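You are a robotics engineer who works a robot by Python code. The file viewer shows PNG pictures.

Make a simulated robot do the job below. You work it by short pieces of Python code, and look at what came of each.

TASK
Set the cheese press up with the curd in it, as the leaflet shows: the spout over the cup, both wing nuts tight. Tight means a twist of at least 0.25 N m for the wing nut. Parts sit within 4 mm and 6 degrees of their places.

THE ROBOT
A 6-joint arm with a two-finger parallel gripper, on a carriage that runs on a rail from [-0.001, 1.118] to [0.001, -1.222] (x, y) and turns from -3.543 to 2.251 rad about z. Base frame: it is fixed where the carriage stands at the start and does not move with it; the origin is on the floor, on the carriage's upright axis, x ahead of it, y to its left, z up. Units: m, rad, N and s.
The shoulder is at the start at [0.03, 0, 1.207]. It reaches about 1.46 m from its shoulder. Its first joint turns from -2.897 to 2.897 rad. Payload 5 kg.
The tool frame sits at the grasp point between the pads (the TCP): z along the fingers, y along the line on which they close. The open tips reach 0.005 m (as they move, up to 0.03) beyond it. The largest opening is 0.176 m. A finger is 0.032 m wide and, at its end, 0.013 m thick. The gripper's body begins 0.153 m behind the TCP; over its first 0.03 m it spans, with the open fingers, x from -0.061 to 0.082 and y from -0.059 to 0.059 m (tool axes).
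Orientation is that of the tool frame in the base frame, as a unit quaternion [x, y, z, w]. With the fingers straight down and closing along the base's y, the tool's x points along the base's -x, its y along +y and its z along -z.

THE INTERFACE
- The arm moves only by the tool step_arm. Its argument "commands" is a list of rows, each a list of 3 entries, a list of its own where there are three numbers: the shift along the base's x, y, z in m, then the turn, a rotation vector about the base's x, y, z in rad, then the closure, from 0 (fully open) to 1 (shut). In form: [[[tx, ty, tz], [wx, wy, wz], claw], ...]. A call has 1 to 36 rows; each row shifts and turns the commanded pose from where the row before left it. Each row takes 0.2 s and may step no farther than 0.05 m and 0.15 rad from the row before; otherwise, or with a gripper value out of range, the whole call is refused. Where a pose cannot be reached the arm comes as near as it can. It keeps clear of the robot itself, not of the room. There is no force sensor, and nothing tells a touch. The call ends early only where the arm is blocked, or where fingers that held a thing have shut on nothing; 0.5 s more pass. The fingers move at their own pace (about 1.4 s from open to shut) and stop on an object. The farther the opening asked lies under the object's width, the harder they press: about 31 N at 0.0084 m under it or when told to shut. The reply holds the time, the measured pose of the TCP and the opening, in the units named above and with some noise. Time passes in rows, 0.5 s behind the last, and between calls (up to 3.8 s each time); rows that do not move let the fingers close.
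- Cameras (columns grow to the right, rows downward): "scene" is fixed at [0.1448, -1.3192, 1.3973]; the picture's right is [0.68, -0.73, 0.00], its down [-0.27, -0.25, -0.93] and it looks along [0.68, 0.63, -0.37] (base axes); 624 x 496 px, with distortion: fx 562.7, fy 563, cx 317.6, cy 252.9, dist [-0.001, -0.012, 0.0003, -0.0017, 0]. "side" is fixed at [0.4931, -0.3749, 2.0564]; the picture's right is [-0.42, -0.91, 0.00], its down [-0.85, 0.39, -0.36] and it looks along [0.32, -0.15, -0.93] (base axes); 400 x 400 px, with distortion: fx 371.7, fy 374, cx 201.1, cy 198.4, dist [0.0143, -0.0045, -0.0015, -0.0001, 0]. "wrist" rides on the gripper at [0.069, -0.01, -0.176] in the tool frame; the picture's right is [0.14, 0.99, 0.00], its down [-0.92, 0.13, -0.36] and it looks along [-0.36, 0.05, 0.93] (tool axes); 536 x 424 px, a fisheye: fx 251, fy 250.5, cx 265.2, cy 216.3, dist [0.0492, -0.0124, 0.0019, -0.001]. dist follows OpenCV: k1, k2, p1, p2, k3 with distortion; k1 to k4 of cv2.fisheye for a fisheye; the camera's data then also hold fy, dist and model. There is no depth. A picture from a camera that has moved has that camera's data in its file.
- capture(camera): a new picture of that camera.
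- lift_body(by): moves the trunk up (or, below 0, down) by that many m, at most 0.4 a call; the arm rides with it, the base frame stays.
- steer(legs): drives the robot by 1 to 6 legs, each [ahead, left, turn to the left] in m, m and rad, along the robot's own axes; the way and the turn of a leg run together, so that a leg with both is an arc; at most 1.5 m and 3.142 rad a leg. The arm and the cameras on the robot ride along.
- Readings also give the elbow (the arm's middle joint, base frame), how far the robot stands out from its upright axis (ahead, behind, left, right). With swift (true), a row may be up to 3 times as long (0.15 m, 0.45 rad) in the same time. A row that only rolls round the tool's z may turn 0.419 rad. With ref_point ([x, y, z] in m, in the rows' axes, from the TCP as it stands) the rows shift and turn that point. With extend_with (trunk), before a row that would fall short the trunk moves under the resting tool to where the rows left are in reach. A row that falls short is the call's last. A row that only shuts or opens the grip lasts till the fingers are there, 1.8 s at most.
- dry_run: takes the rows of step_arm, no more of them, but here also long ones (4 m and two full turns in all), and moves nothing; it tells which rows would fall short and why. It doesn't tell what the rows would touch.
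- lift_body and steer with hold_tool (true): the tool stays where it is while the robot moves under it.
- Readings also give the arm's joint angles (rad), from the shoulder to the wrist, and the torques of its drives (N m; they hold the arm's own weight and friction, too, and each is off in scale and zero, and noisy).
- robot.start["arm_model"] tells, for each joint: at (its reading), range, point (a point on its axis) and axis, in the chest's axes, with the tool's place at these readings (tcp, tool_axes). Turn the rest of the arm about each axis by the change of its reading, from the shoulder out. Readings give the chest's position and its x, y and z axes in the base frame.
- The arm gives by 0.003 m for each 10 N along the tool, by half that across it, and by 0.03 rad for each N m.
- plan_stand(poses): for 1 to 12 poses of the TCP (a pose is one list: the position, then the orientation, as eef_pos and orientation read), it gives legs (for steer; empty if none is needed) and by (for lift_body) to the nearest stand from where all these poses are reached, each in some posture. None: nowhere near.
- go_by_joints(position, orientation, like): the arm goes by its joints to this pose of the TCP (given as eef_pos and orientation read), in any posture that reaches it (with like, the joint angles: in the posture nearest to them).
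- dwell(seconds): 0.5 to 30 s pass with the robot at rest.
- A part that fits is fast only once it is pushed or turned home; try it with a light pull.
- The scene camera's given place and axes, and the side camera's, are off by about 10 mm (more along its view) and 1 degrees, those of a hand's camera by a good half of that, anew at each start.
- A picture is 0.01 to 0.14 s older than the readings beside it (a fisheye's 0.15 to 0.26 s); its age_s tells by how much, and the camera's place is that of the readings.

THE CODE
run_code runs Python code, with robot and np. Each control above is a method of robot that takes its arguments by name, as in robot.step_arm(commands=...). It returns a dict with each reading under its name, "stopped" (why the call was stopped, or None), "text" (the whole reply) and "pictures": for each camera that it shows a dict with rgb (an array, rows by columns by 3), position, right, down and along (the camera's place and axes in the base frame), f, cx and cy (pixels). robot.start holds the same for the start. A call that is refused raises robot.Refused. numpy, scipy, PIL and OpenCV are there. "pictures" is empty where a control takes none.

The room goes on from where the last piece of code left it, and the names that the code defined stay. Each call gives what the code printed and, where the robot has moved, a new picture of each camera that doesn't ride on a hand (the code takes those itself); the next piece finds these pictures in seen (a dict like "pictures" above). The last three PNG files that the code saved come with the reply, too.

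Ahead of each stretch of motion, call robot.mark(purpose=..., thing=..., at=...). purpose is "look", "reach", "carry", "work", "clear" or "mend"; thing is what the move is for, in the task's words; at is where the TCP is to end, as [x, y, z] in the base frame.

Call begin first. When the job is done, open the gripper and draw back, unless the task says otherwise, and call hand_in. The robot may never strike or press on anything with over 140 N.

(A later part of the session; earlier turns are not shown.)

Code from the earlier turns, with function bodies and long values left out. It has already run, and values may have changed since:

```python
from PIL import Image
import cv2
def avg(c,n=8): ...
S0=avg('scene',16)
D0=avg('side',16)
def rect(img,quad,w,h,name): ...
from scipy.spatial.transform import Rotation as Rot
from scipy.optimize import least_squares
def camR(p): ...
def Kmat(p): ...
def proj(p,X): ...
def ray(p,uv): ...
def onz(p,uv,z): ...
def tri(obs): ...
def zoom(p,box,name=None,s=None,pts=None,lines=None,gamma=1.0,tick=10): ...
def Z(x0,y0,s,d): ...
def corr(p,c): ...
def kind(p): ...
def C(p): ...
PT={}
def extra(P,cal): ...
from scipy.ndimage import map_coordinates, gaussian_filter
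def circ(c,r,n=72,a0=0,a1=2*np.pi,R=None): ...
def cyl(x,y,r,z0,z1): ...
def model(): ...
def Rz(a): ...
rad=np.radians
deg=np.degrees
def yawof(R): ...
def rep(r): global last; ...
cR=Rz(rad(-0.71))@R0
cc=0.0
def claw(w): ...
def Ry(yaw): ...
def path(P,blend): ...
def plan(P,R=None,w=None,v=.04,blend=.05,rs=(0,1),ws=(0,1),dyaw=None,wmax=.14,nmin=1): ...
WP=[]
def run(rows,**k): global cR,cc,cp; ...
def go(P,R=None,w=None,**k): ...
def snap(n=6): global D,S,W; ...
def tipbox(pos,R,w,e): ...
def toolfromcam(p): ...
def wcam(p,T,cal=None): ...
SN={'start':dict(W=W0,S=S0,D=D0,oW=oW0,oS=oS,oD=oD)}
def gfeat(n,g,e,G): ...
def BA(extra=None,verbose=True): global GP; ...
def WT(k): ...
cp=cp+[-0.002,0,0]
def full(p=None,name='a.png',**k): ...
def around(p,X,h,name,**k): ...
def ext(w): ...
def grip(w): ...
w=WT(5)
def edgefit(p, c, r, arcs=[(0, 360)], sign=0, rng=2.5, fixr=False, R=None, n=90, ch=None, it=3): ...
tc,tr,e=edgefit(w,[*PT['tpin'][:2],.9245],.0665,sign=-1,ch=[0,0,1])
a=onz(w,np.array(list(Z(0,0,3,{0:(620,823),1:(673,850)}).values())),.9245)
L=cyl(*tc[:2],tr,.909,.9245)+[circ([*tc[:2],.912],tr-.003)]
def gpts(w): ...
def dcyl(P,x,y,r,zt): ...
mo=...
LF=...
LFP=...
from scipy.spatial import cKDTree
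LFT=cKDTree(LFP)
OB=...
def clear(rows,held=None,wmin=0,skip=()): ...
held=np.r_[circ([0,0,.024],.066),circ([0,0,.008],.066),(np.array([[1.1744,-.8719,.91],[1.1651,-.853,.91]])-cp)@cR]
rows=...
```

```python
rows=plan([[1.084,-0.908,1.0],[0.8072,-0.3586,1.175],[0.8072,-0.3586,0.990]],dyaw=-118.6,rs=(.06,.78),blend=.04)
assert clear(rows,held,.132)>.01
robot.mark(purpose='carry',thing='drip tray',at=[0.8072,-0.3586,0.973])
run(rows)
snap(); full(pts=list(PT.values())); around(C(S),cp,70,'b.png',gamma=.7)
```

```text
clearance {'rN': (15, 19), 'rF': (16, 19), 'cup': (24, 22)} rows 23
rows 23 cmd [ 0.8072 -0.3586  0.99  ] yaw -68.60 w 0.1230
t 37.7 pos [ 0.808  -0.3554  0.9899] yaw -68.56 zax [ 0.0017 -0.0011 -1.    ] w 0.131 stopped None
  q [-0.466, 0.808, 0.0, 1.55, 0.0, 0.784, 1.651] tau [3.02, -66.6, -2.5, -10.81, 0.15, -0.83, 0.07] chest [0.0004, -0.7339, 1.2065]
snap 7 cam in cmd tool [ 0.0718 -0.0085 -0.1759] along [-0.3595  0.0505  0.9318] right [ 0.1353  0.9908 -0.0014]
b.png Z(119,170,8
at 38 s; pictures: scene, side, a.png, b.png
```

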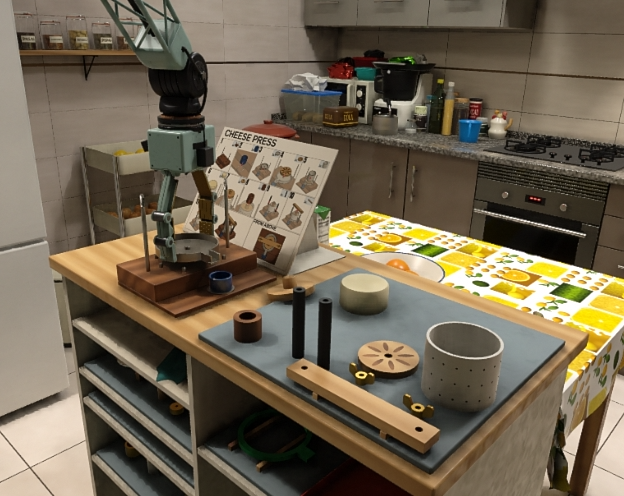

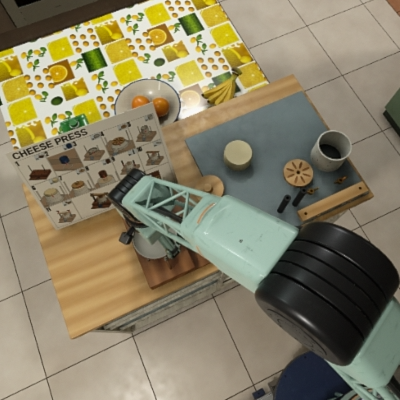

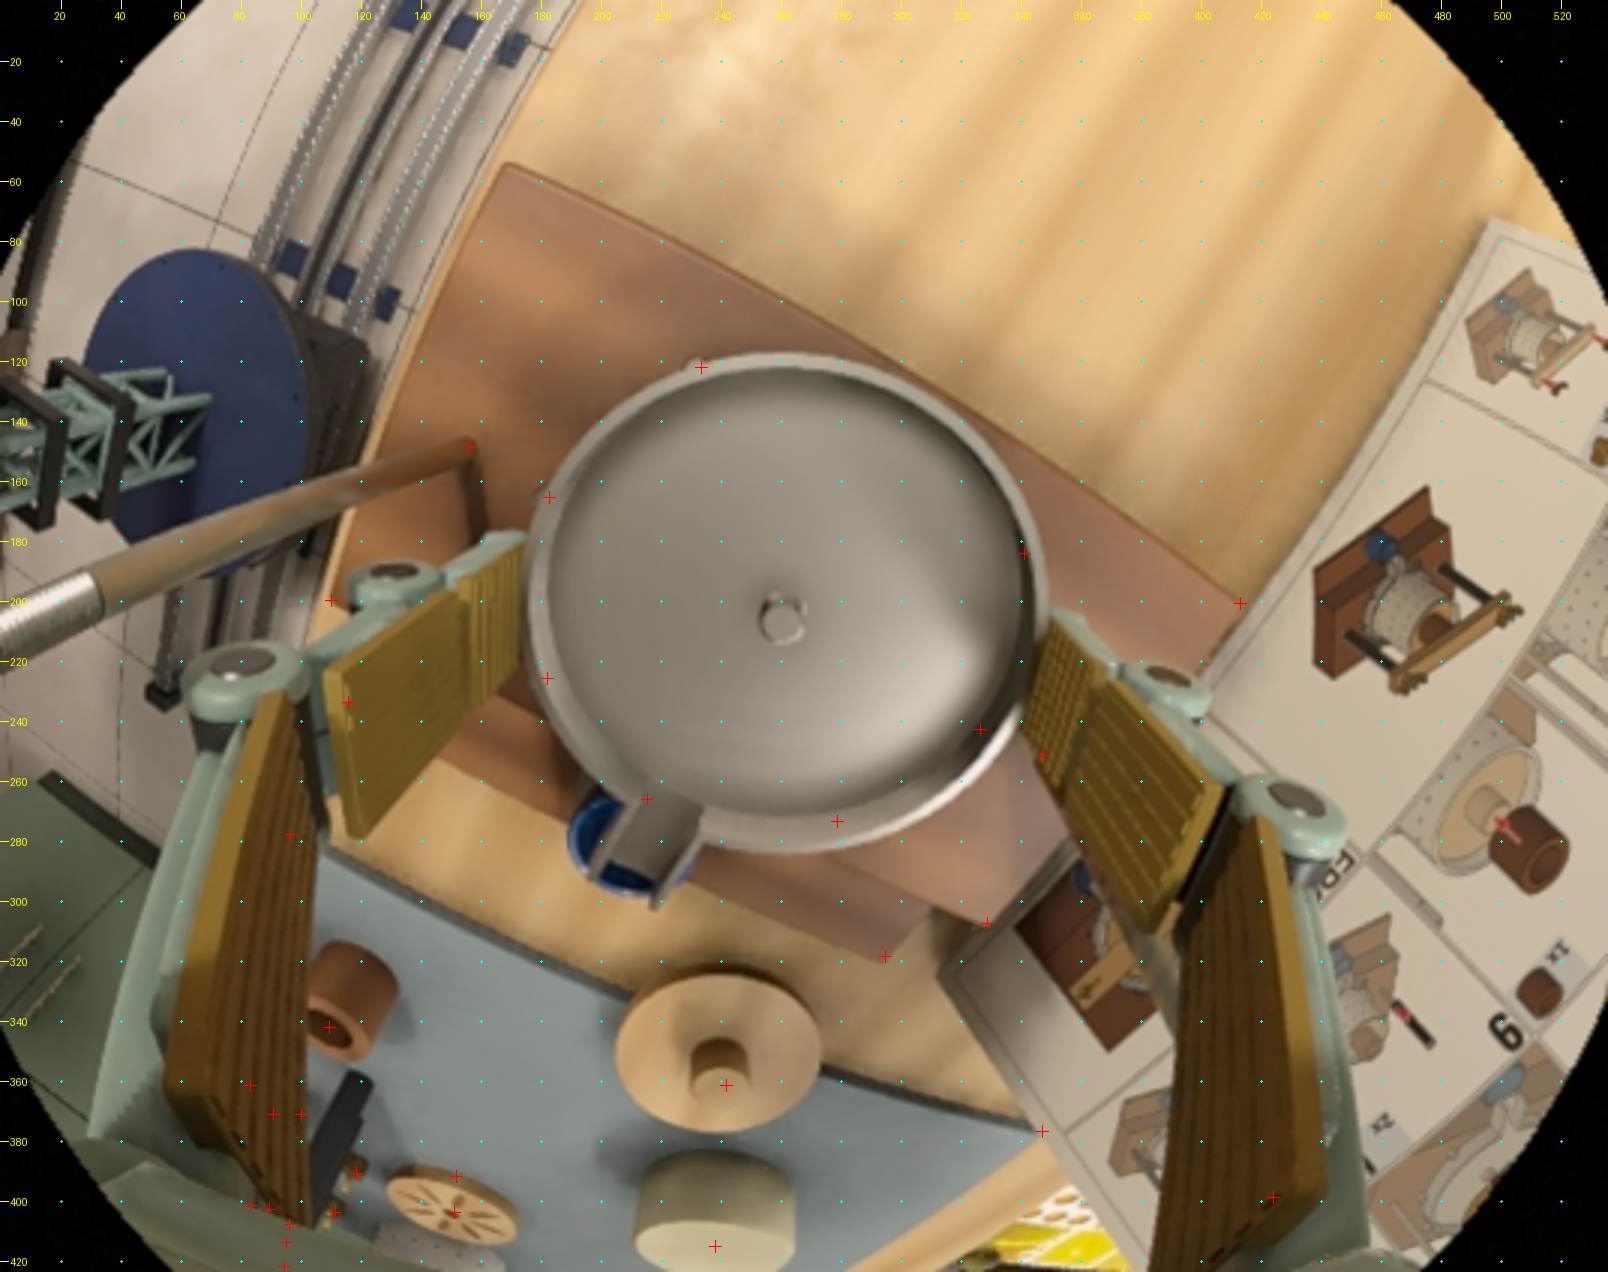

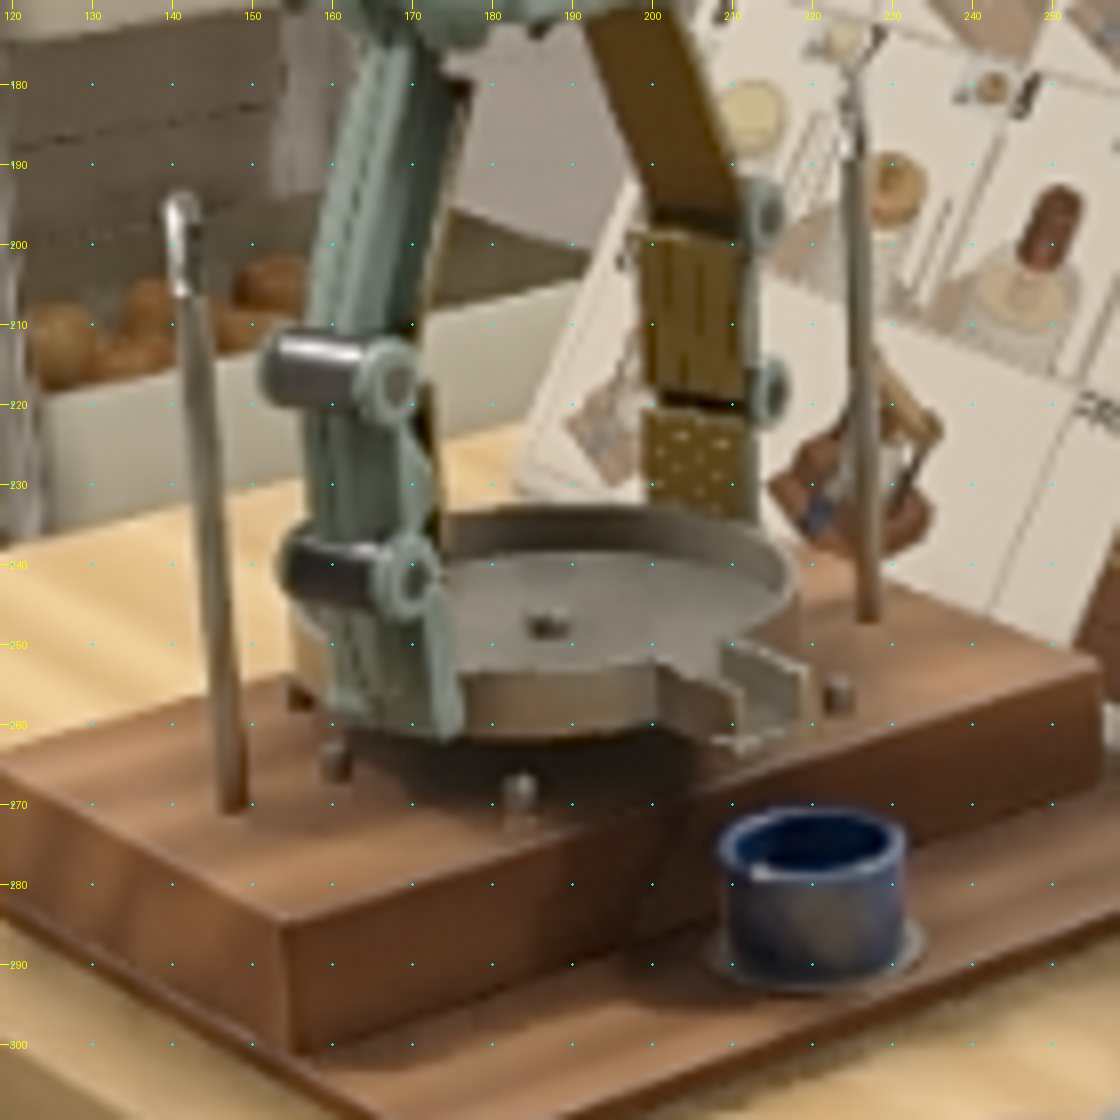

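```python
SN[7]=dict(W=W,S=S,D=D,oD={},
 oW=Z(0,0,3,{'kpp':(1241,606),'kpm':(986,927),'lpm':(882,964),'knob':(721,1089),'disc':(451,1213),'blk':(327,1030),'rNb':(464,451),'#k-':(393,570),'#k+':(1168,677),'#j-':(243,662),'#j+':(1296,798),'tp7':(781,622),'sp1':(591,878),'sp2':(654,908)}),
 oS=Z(119,170,8,{'sp1':(741,697),'sp2':(808,672)}))
BA(extra)
T=SN[7]['T']; w=WT(7)
tc,tr,e=edgefit(w,[*T[0][:2],T[0][2]-.0085],.066,sign=-1,ch=[-1,0,2]); print(tc,tr,e, onz(w,SN[7]['oW']['tp7'],T[0][2]-.0145))
pins=np.array([PT[n] for n in ['pa','pb','pc','pd','pe','pf']]); print(pins.mean(0),np.linalg.norm(pins-pins.mean(0),axis=1))
def leaf(p,name,box=(0,1,0,1),n=1400):
    a,b=np.meshgrid(np.linspace(box[0],box[1],n),np.linspace(box[2],box[3],int(n*.714*(box[3]-box[2])/(box[1]-box[0]))))
    a=a[...,None];b=b[...,None]; X=(LF[0]*(1-a)+LF[1]*a)*(1-b)+(LF[3]*(1-a)+LF[2]*a)*b
    uv=proj(p,X.reshape(-1,3)).reshape(*X.shape[:2],2).astype(np.float32)
    Image.fromarray(cv2.remap(p['rgb'],uv[...,0],uv[...,1],cv2.INTER_LANCZOS4)).save(name)
leaf(w,'c.png',(0,1,.3,1))
L=cyl(*tc[:2],tr,tc[2]-.0155,tc[2])+[circ(p,.004) for p in pins]
around(w,tc,110,'a.png',lines=L); around(C(S),tc,50,'b.png',lines=L)
```

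```text
start T [ 0.4115 -0.7242  1.1804] -cam [ 1.7  0.5  0.3 -0.3 -1.2  0.8] -eef [-0.4 -0.1 -0.2] -cmd [0. 0. 0.] w 0.1759 g 0.1775 e 0.0048
    W rms 0.38 {'kpm': [-1.0, -0.3], '#t-': [-1.0, -0.2], '#u-': [-0.0, 1.1], '#u+': [-1.0, 0.3], '#k+': [-0.9, -0.4]}
    S rms 0.36 {'#t+': [1.8, -0.1], '#u+': [1.1, -0.3]}
    D rms 0.21 {}
0 T [ 0.6966 -0.7593  1.1407] -cam [-0.5 -0.8 -0.3  0.5  1.8  0.5] -eef [-0.7  1.3  0.6] -cmd [-3.4  0.7  0.7] w 0.0996 g 0.1010 e 0.0260
    W rms 0.40 {'#t-': [-0.6, -1.1], '#u-': [-0.2, -1.5], '#u+': [0.1, -1.4], '#j-': [0.3, 1.1]}
    S rms 0.42 {'#t+': [-0.9, -0.1]}
1 T [ 0.8121 -0.7644  1.0202] -cam [ 1.   0.8 -1.3 -0.3 -1.9  0.8] -eef [0.9 0.4 0.5] -cmd [0.6 0.6 0.2] w 0.0630 g 0.0639 e 0.0300
    W rms 0.30 {'#u+': [-0.9, -0.4], '#k+': [0.8, 0.2]}
    S rms 0.26 {}
3 T [ 0.8061 -0.4628  0.9746] -cam [-1.  -1.1 -0.2 -2.8  2.  -1.1] -eef [-0.8 -0.3  1.6] -cmd [-0.3 -0.1 -0.4] w 0.0442 g 0.0451 e 0.0305
    W rms 0.36 {'#t-': [1.5, 0.6]}
    S rms 0.25 {}
5 T [ 1.0823 -0.9121  0.9737] -cam [-0.3 -1.   0.   2.   0.8 -0.1] -eef [-0.2 -0.8  0.7] -cmd [-0.7 -1.5 -1.3] w 0.1514 g 0.1531 e 0.0146
    W rms 0.33 {'#k+': [1.3, 0.1]}
    S rms 0.56 {'#j+': [-0.1, 0.9], '#t-': [-1.1, -0.1]}
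7 T [ 0.808  -0.3551  0.9891] -cam [ 0.6  0.7 -0.9  0.3  1.4  2.3] -eef [ 0.   0.3 -0.8] -cmd [ 0.8  3.5 -0.9] w 0.1310 g 0.1330 e 0.0209
    W rms 0.25 {}
    S rms 0.25 {}
scene [ 0.0047 -0.0036  0.0266  0.0123  0.0117 -0.024 ] [0.0011 0.0015 0.0014 0.0012 0.001  0.0009]
side [-0.0003  0.0014  0.0022 -0.014  -0.0114  0.0014] [0.0029 0.0026 0.0021 0.0022 0.0024 0.0012]
wrist [ 0.0038 -0.0016  0.0124 -0.0093  0.0029 -0.005 ] [0.0002 0.0004 0.0011 0.0012 0.001  0.0008]
[ 0.0158  0.0167  0.0175 -0.0441  0.0167  0.0187 -0.0944]
Tpm [ 1.1906 -1.0592  0.8961] [1.  0.8 1.5]
blk [ 0.7199 -0.6467  0.95  ] [0.5 0.5 1.2]
cup [ 0.8103 -0.764   0.9409] [0.5 0.5 1.3]
curd [ 0.9581 -0.7088  0.9573] [1.  0.6 1.5]
disc [ 0.8244 -0.8662  0.9229] [0.5 0.5 1.2]
h1 [ 0.6886 -0.8113  0.9362] [0.5 0.5 1.2]
h2 [ 0.689  -1.0113  0.9361] [0.6 0.7 1.3]
kmm [ 0.6797 -0.4266  0.948 ] [0.5 0.6 1.3]
knob [ 0.8952 -0.5679  0.9449] [0.5 0.5 1.3]
kpm [ 0.9338 -0.4272  0.9482] [0.6 0.5 1.3]
kpp [ 0.9344 -0.283   0.9482] [0.7 0.7 1.3]
lmm [ 0.6797 -0.4905  0.9086] [0.5 0.5 1.3]
lpm [ 0.934  -0.4911  0.9091] [0.6 0.5 1.3]
mmp [ 0.6663 -0.5784  0.9088] [0.5 0.5 1.3]
mpm [ 1.1055 -1.0447  0.9091] [0.7 0.8 1.3]
mpp [ 1.1041 -0.577   0.9105] [0.7 0.6 1.3]
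n1 [ 0.7498 -0.8713  0.9237] [0.5 0.5 1.2]
n2 [ 0.742  -0.9763  0.9233] [0.6 0.6 1.2]
pa [ 0.7575 -0.3087  0.9566] [0.5 0.8 1.3]
pb [ 0.7363 -0.3587  0.9565] [0.5 0.7 1.3]
pc [ 0.7571 -0.4089  0.9564] [0.5 0.7 1.3]
pd [ 0.8578 -0.3086  0.9564] [0.6 0.8 1.3]
pe [ 0.878  -0.3599  0.9565] [0.6 0.8 1.3]
pf [ 0.8571 -0.4094  0.9562] [0.6 0.7 1.3]
rFb [ 0.9061 -0.36    0.9491] [0.7 0.8 1.3]
rFt [ 0.9059 -0.3602  1.1047] [0.8 0.8 1.4]
rNb [ 0.7068 -0.3593  0.949 ] [0.5 0.6 1.2]
rNt [ 0.7069 -0.3593  1.1053] [0.6 0.7 1.3]
ring [ 0.8064 -0.4615  0.9134] [0.6 0.8 1.4]
sp1 [ 0.7958 -0.4487  0.9801] [0.5 0.7 1.3]
sp2 [ 0.8167 -0.4484  0.9811] [0.5 0.7 1.3]
t1 [ 0.7362 -0.7514  1.0287] [0.4 0.4 1.2]
t2 [ 0.7362 -0.8062  1.0286] [0.4 0.4 1.2]
tpin [ 1.0832 -0.9091  0.92  ] [0.6 0.6 1.4]
[ 0.8075 -0.3527  0.9806] 0.0667297404204834 0.09236760638376747 [ 0.8067 -0.3521  0.9746]
[ 0.8073 -0.359   0.9564] [0.0708 0.071  0.0708 0.0714 0.0707 0.0708]
a.png Z(150,101,5
b.png Z(137,193,12
at 38 s; pictures: c.png, a.png, b.png
```

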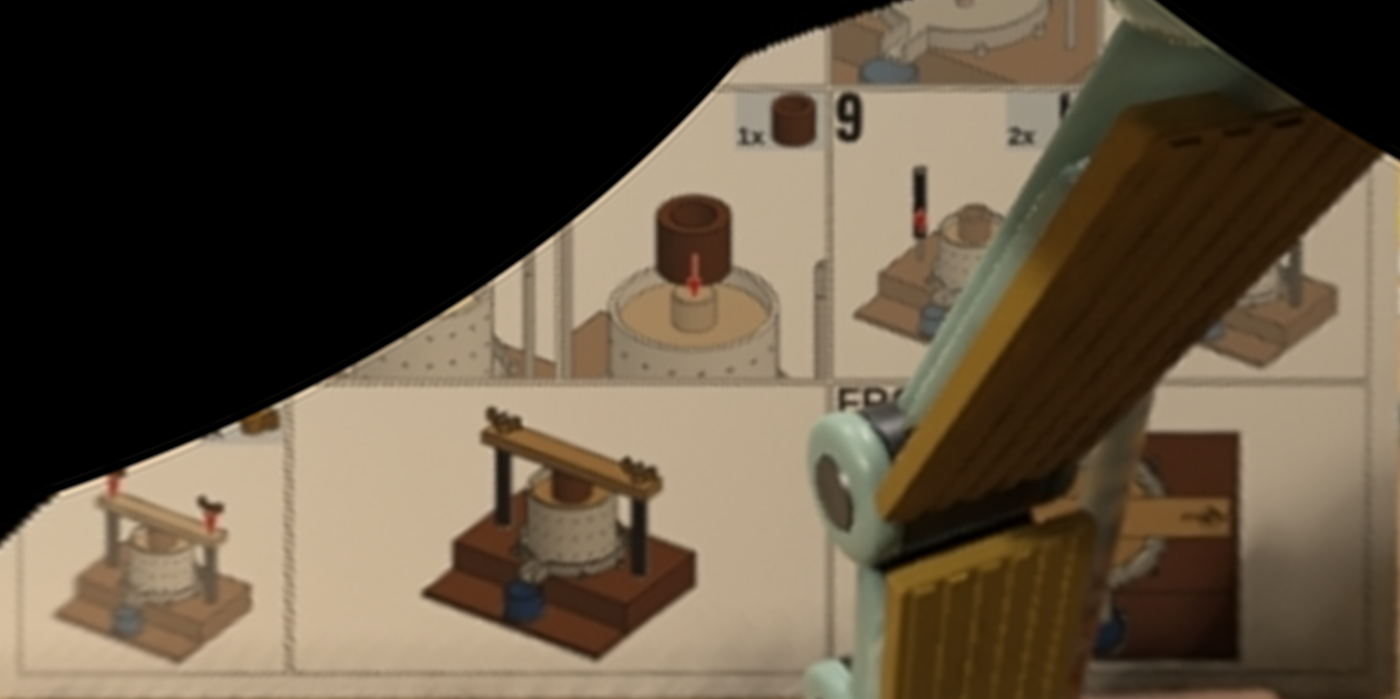

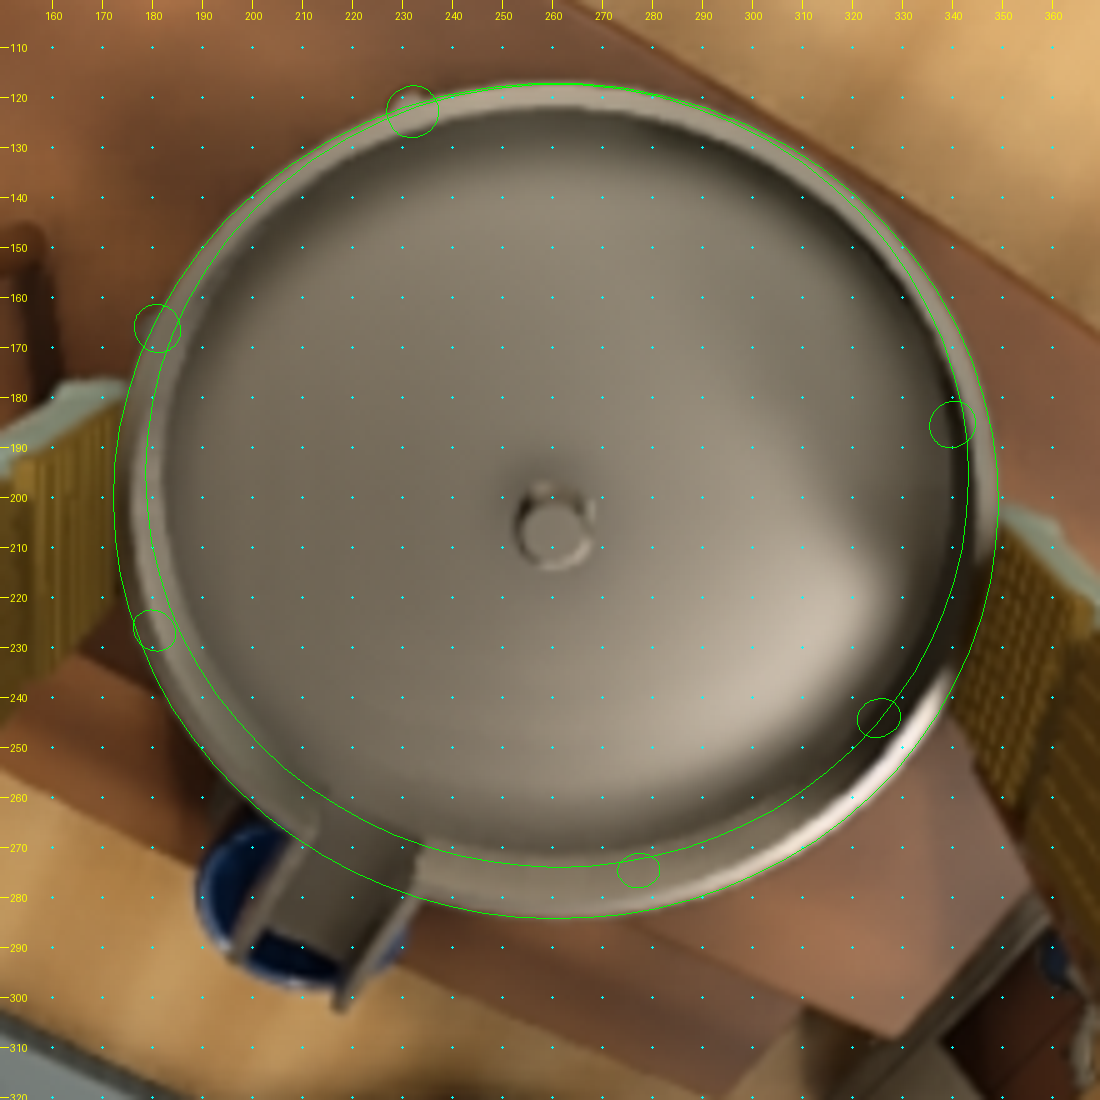

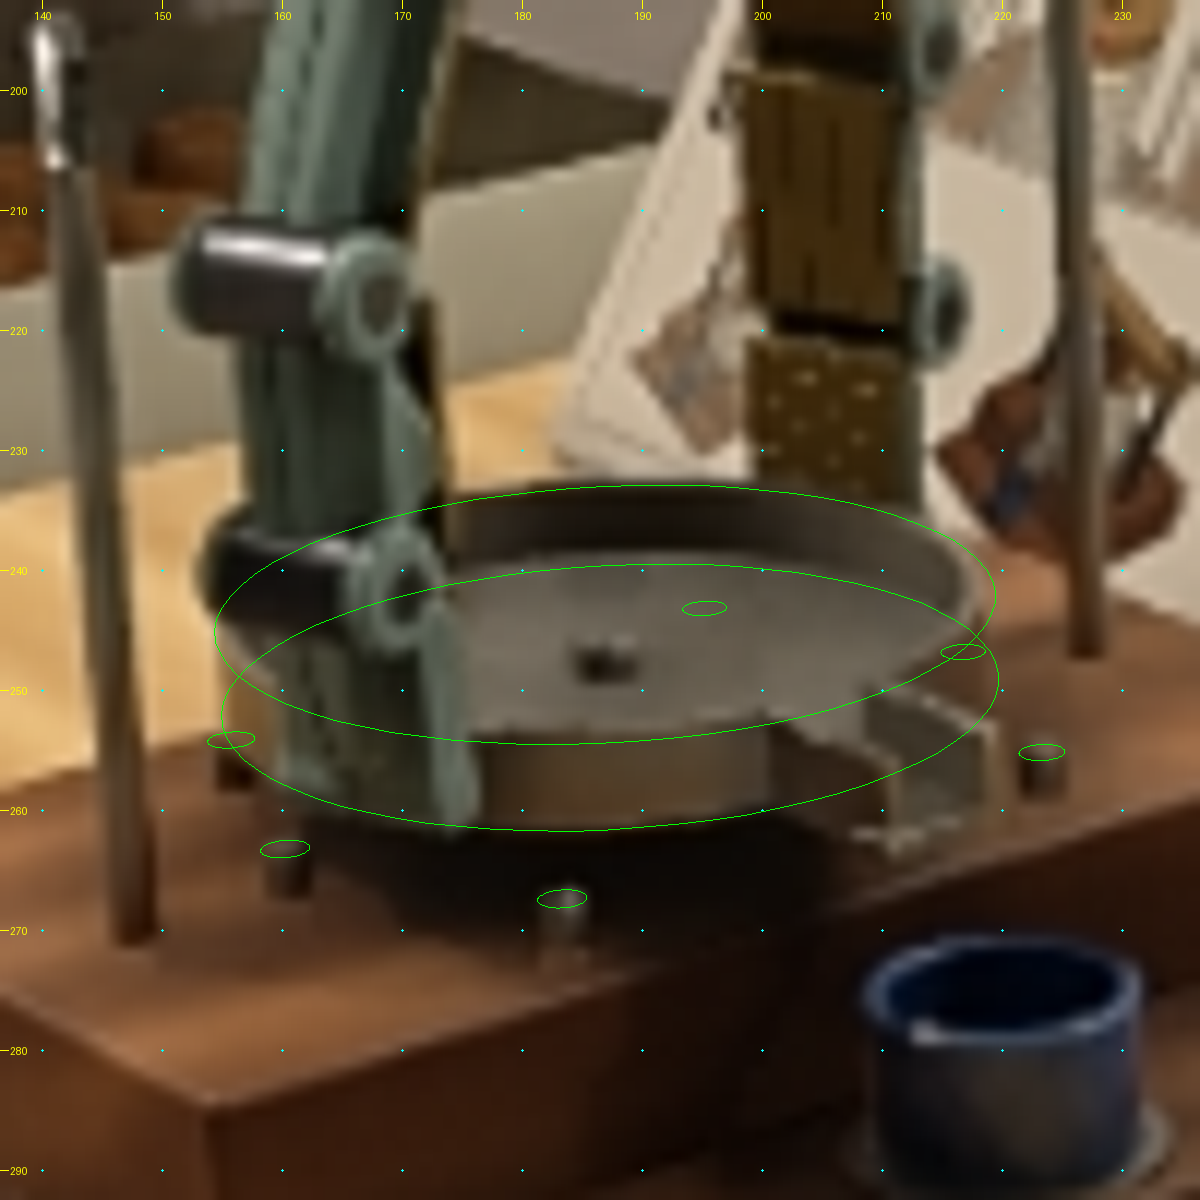

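```python
def Tprior(p):
    a,R=toolfromcam(p); R2=Rot.from_quat(p['quat']).as_matrix()
    return (a+p['eef'])/2, Rot.from_matrix([R,R2]).mean().as_matrix()
def ortho(p,X,h,res):
    s=np.arange(-h,h+1)*res; a,b=np.meshgrid(s,s); P=np.c_[a.ravel(),b.ravel(),0*a.ravel()]+X
    uv=proj(p,P).reshape(*a.shape,2).astype(np.float32)
    return cv2.remap(p['rgb'].astype(np.float32),uv[...,0],uv[...,1],cv2.INTER_CUBIC)
def track(ref,new,X,h=22,m=14,res=.0004):
    A=ortho(ref,X,h,res); B=ortho(new,X,h+m,res); M=cv2.matchTemplate(B,A,cv2.TM_CCOEFF_NORMED)
    j,i=np.unravel_index(M.argmax(),M.shape)
    if not(0<i<2*m and 0<j<2*m): return None,0
    di=.5*(M[j,i-1]-M[j,i+1])/(M[j,i-1]-2*M[j,i]+M[j,i+1]); dj=.5*(M[j-1,i]-M[j+1,i])/(M[j-1,i]-2*M[j,i]+M[j+1,i])
    return proj(new,X+np.array([i+di-m,j+dj-m,0])*res)[0],M[j,i]
def pnp(p,o,Sp=None,oS={}):
    T0=Tprior(p); ns=list(o)
    mk=lambda v:(T0[0]+v[:3],Rot.from_rotvec(v[3:]).as_matrix()@T0[1])
    def f(v):
        return np.r_[((proj(wcam(p,mk(v)),[PT[n] for n in ns])-np.array([o[n] for n in ns]))/.3).ravel(),v/[.0007,.0007,.0007,.0018,.0018,.0018]]
    s=least_squares(f,np.zeros(6),loss='cauchy',f_scale=2,x_scale=.001); T=mk(s.x)
    print('pnp T',T[0],'yaw %.2f'%deg(yawof(T[1])),'zax',T[1][:,2],'-prior',np.round(s.x*1000,1),'-cmd',np.round((T[0]-p['cp'])*1000,1),{n:np.round(e*.3,1).tolist() for n,e in zip(ns,s.fun[:-6].reshape(-1,2))})
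    return T
def autopose(p,ref,names,thr=.85):
    new=wcam(p,Tprior(p)); o={}
    for n in names:
        uv,q=track(ref,new,PT[n])
        if q>thr: o[n]=uv
    return pnp(p,o)
PT['kmp']=onz(w,Z(0,0,3,{0:(505,160)})[0],.9482); print(PT['kmp'])
T7=SN[7]['T']; off=T7[1].T@(np.array([.8068,-.3515,.982])-T7[0]); print(off)
robot.mark(purpose='carry',thing='drip tray',at=[0.8075,-0.365,0.973])
go([0.8075,-0.3650,0.9835])
snap(); T=autopose(W,WT(7),['kpp','kpm','lpm','kmp','knob','disc','blk']); print('tray',T[0]+T[1]@off)
```

```text
[ 0.6807 -0.2812  0.9482]
[0.0038 0.0002 0.0071]
rows 1 cmd [ 0.8075 -0.365   0.9835] yaw -68.60 w 0.1230
t 38.4 pos [ 0.8075 -0.3626  0.9816] yaw -68.65 zax [-0.0005  0.0028 -1.    ] w 0.131 stopped None
  q [-0.459, 0.812, 0.0, 1.559, 0.002, 0.77, 1.642] tau [2.0, -67.09, -1.71, -12.09, 0.3, -0.49, 0.28] chest [0.0005, -0.7338, 1.2065]
snap 8 cam in cmd tool [ 0.0718 -0.0075 -0.1745] along [-0.3574  0.0496  0.9327] right [0.1393 0.9903 0.0008]
pnp T [ 0.8079 -0.3618  0.9826] yaw -68.62 zax [-0.0004  0.0007 -1.    ] -prior [ 0.   0.3  0.9 -0.9 -0.4 -0.5] -cmd [ 0.4  3.2 -0.9] {'kpp': [0.4, -0.1], 'kpm': [-0.2, 0.1], 'lpm': [-0.2, -0.0], 'kmp': [0.0, 0.0], 'knob': [0.0, -0.1], 'disc': [-0.0, 0.3]}
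tray [ 0.8067 -0.3581  0.9755]
at 38 s; pictures: scene, side
```

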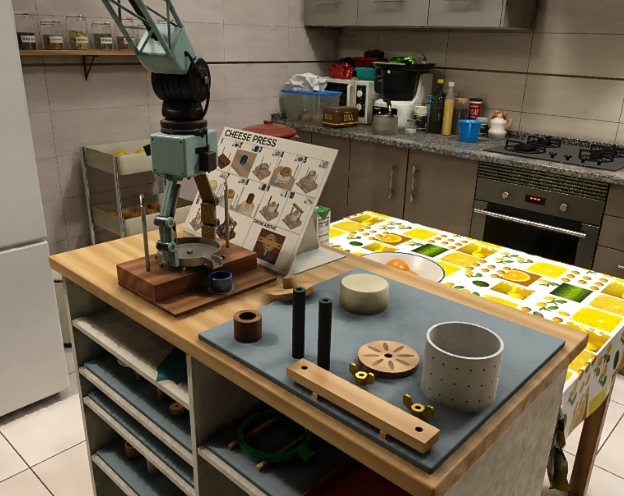

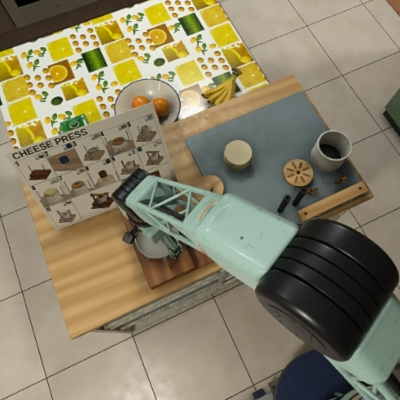

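```python
def rowsto(pts,w=None):
    p=cp.copy(); out=[]
    for q in pts: out.append([(np.array(q)-p).tolist(),[0,0,0],cc if w is None else claw(w)]); p=np.array(q)
    return out
robot.mark(purpose='carry',thing='drip tray',at=[0.8079,-0.366,0.973])
run(rowsto([[.8079,-.366,.981],[.8079,-.366,.977],[.8079,-.366,.973]]))
snap(); T=autopose(W,WT(7),['kpp','kpm','lpm','kmp','knob','disc','blk']); tc=T[0]+T[1]@off; print('tray',tc)
L=cyl(.8071,-.3592,.066,.9485,.9645)
around(wcam(W,T),tc,110,'a.png'); around(C(S),tc,50,'b.png',lines=L)
```

```text
rows 3 cmd [ 0.8079 -0.366   0.973 ] yaw -68.60 w 0.1230
t 39.2 pos [ 0.8082 -0.363   0.9758] yaw -68.65 zax [-0.0017  0.0011 -1.    ] w 0.131 stopped None
  q [-0.457, 0.819, 0.0, 1.562, 0.0, 0.761, 1.641] tau [6.21, -59.72, -3.3, -10.44, -1.28, 0.19, 0.23] chest [0.0002, -0.7336, 1.2065]
snap 9 cam in cmd tool [ 0.0709 -0.0085 -0.1776] along [-0.3587  0.0509  0.932 ] right [ 0.1384  0.9903 -0.0009]
pnp T [ 0.8086 -0.364   0.9781] yaw -68.63 zax [-0.0002  0.0023 -1.    ] -prior [ 0.3 -0.6  2.9  1.9 -0.1 -0.2] -cmd [0.7 2.  5.1] {'kpp': [0.3, 0.1], 'kpm': [-0.1, 0.1], 'lpm': [-0.3, -0.0], 'kmp': [-0.1, -0.0], 'knob': [0.4, -0.2]}
tray [ 0.8074 -0.3604  0.971 ]
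a.png Z(150,100,5
b.png Z(140,198,12
at 39 s; pictures: scene, side, a.png, b.png
```

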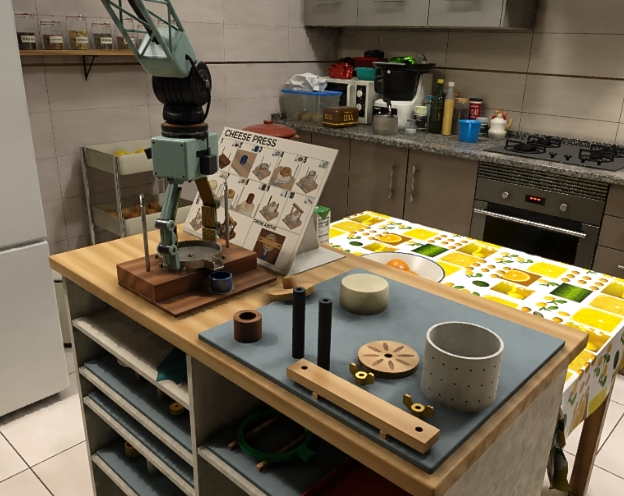

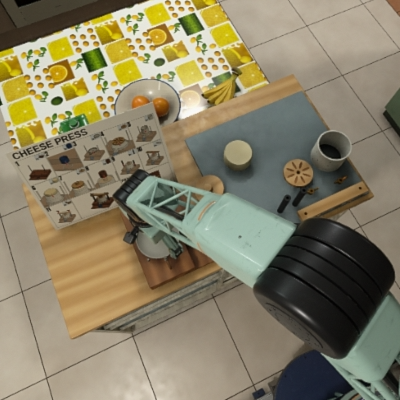

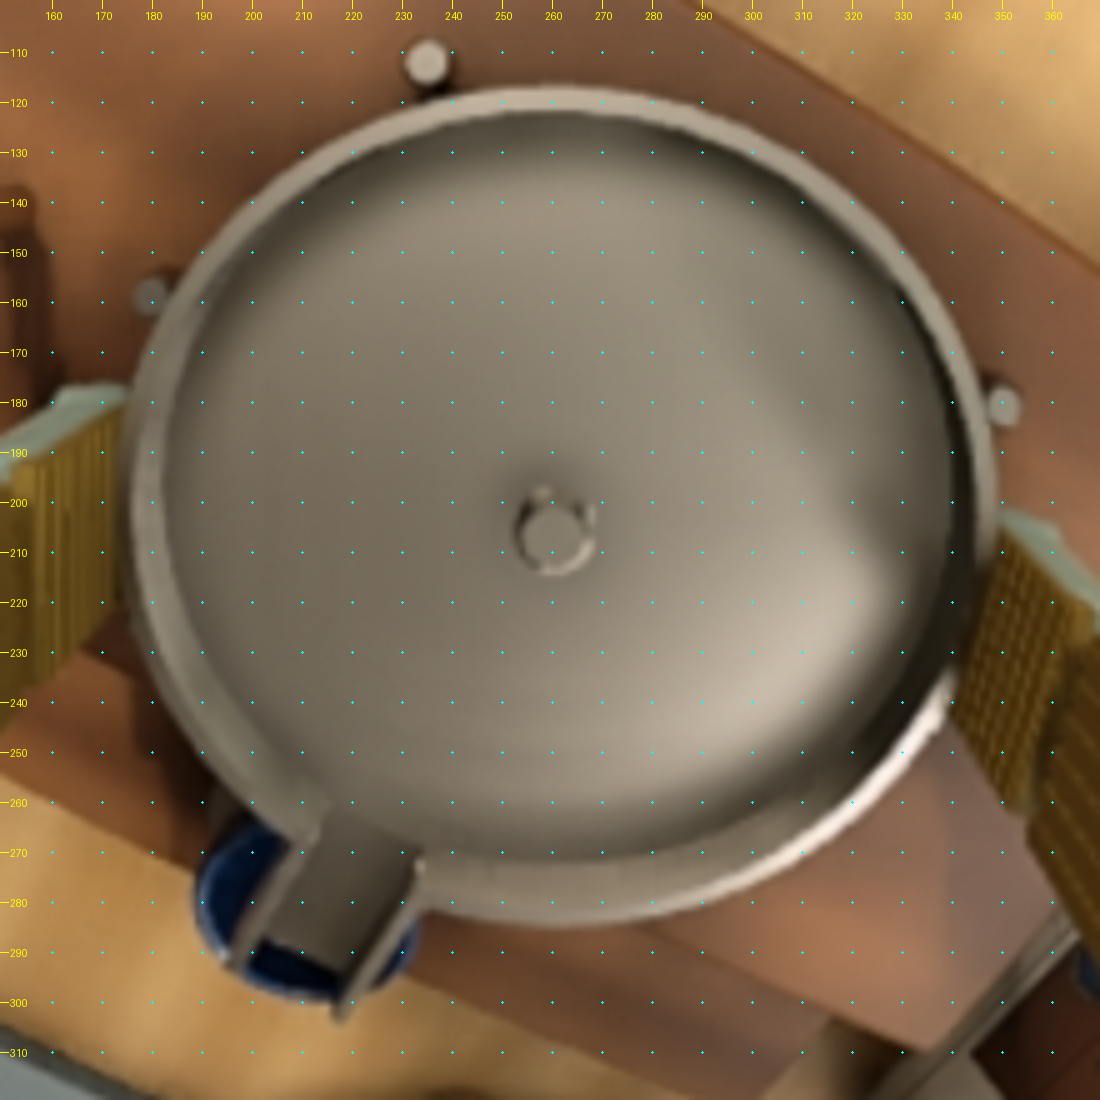

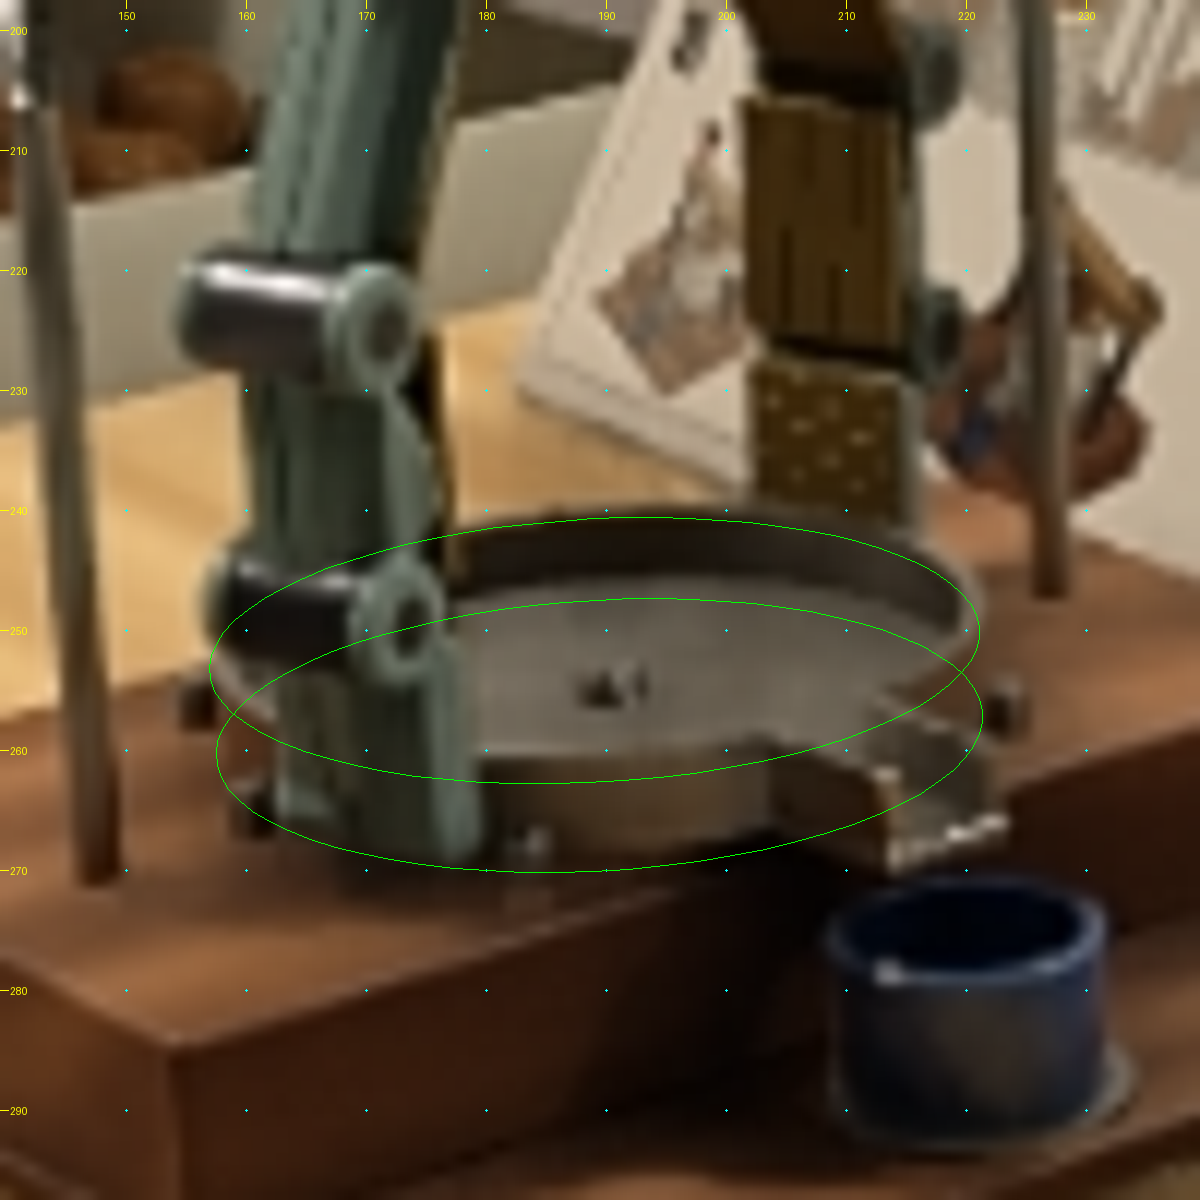

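```python
robot.mark(purpose='carry',thing='drip tray',at=[0.8079,-0.3645,0.973])
run(rowsto([[.8079,-.3645,.9728]]))
snap(); T=autopose(W,WT(7),['kpp','kpm','lpm','kmp','knob','disc','blk']); tc=T[0]+T[1]@off; print('tray',tc)
around(wcam(W,T),tc,110,'a.png',pts=pins); around(C(S),tc,50,'b.png',lines=L)
```

```text
rows 1 cmd [ 0.8079 -0.3645  0.9728] yaw -68.60 w 0.1230
t 39.4 pos [ 0.8082 -0.363   0.9758] yaw -68.65 zax [ 0.0011  0.0017 -1.    ] w 0.131 stopped None
  q [-0.457, 0.819, 0.0, 1.564, 0.002, 0.759, 1.641] tau [4.78, -59.43, -1.99, -11.59, 0.05, -1.02, 0.33] chest [0.0004, -0.7338, 1.2065]
snap 10 cam in cmd tool [ 0.0696 -0.0089 -0.1778] along [-0.3591  0.0499  0.9319] right [0.138  0.9904 0.0001]
pnp T [ 0.8089 -0.3638  0.977 ] yaw -68.62 zax [ 0.0008  0.0045 -1.    ] -prior [ 0.6 -0.4  1.8  4.2 -0.1  0.1] -cmd [1.  0.7 4.2] {'kpp': [0.6, 0.2], 'kpm': [-0.3, 0.3], 'lpm': [-0.2, -0.2], 'kmp': [-0.1, -0.0], 'knob': [0.6, -0.5], 'disc': [0.0, 0.1]}
tray [ 0.8077 -0.3602  0.9699]
a.png Z(150,100,5
b.png Z(140,199,12
at 39 s; pictures: scene, side, a.png, b.png
```

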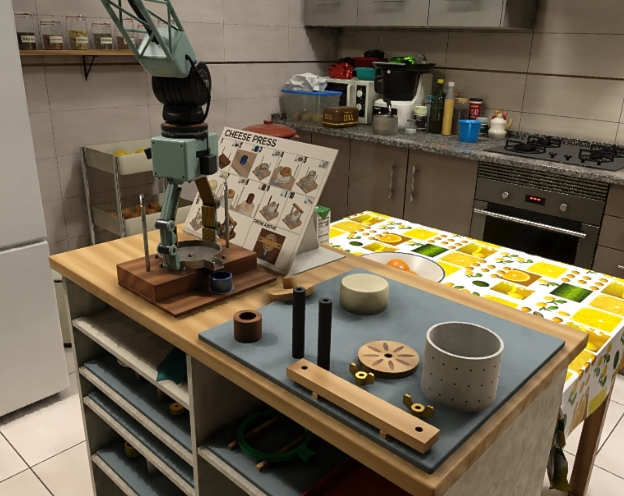

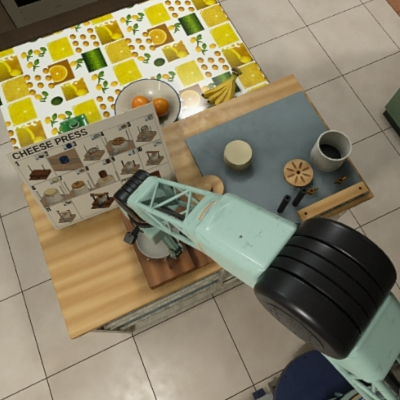

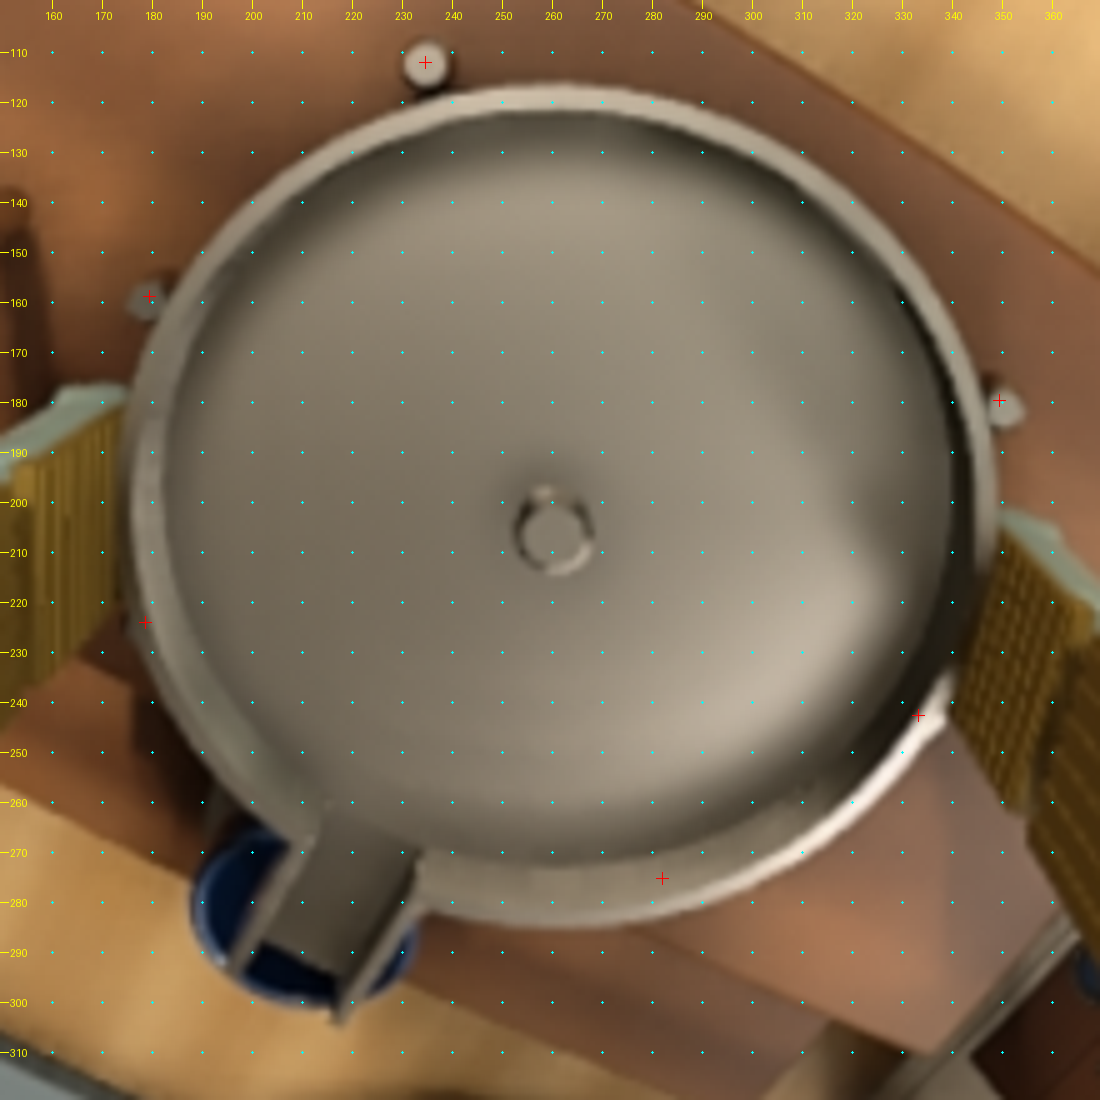

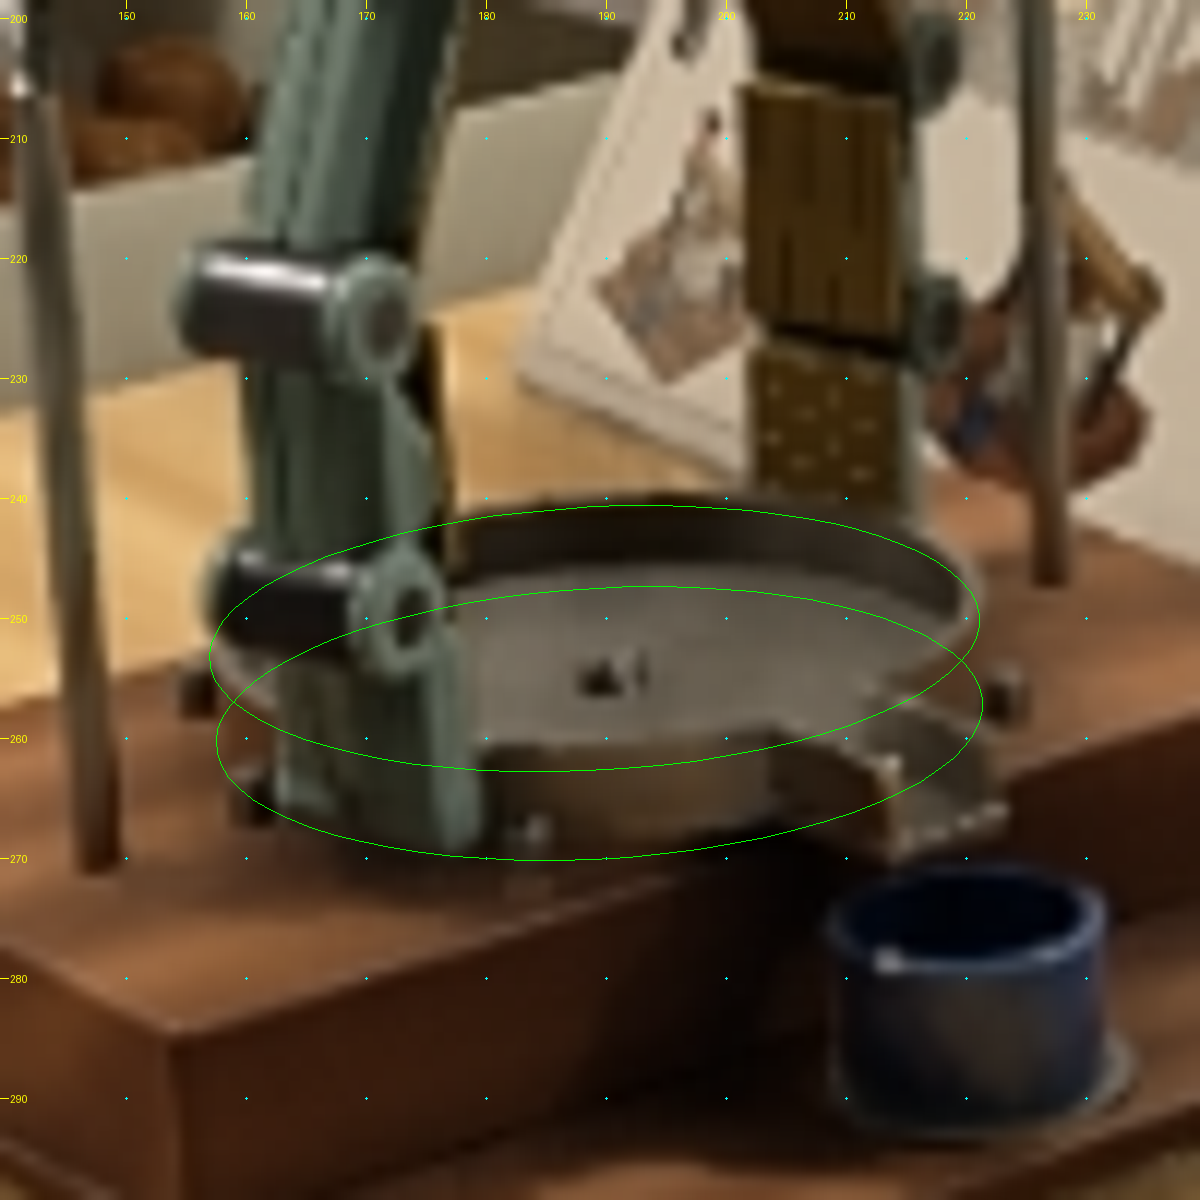

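```python
S1=avg('scene',24)
zoom(C(S1),(170,240,235,285),'a.png',s=20,gamma=.5)
zoom(C(WP[8][1]),(170,240,235,285),'b.png',s=20,gamma=.5)
zoom(C(S0),(470,305,535,350),'c.png',s=20,gamma=.6)
```

```text
at 39 s; pictures: a.png, b.png, c.png
```

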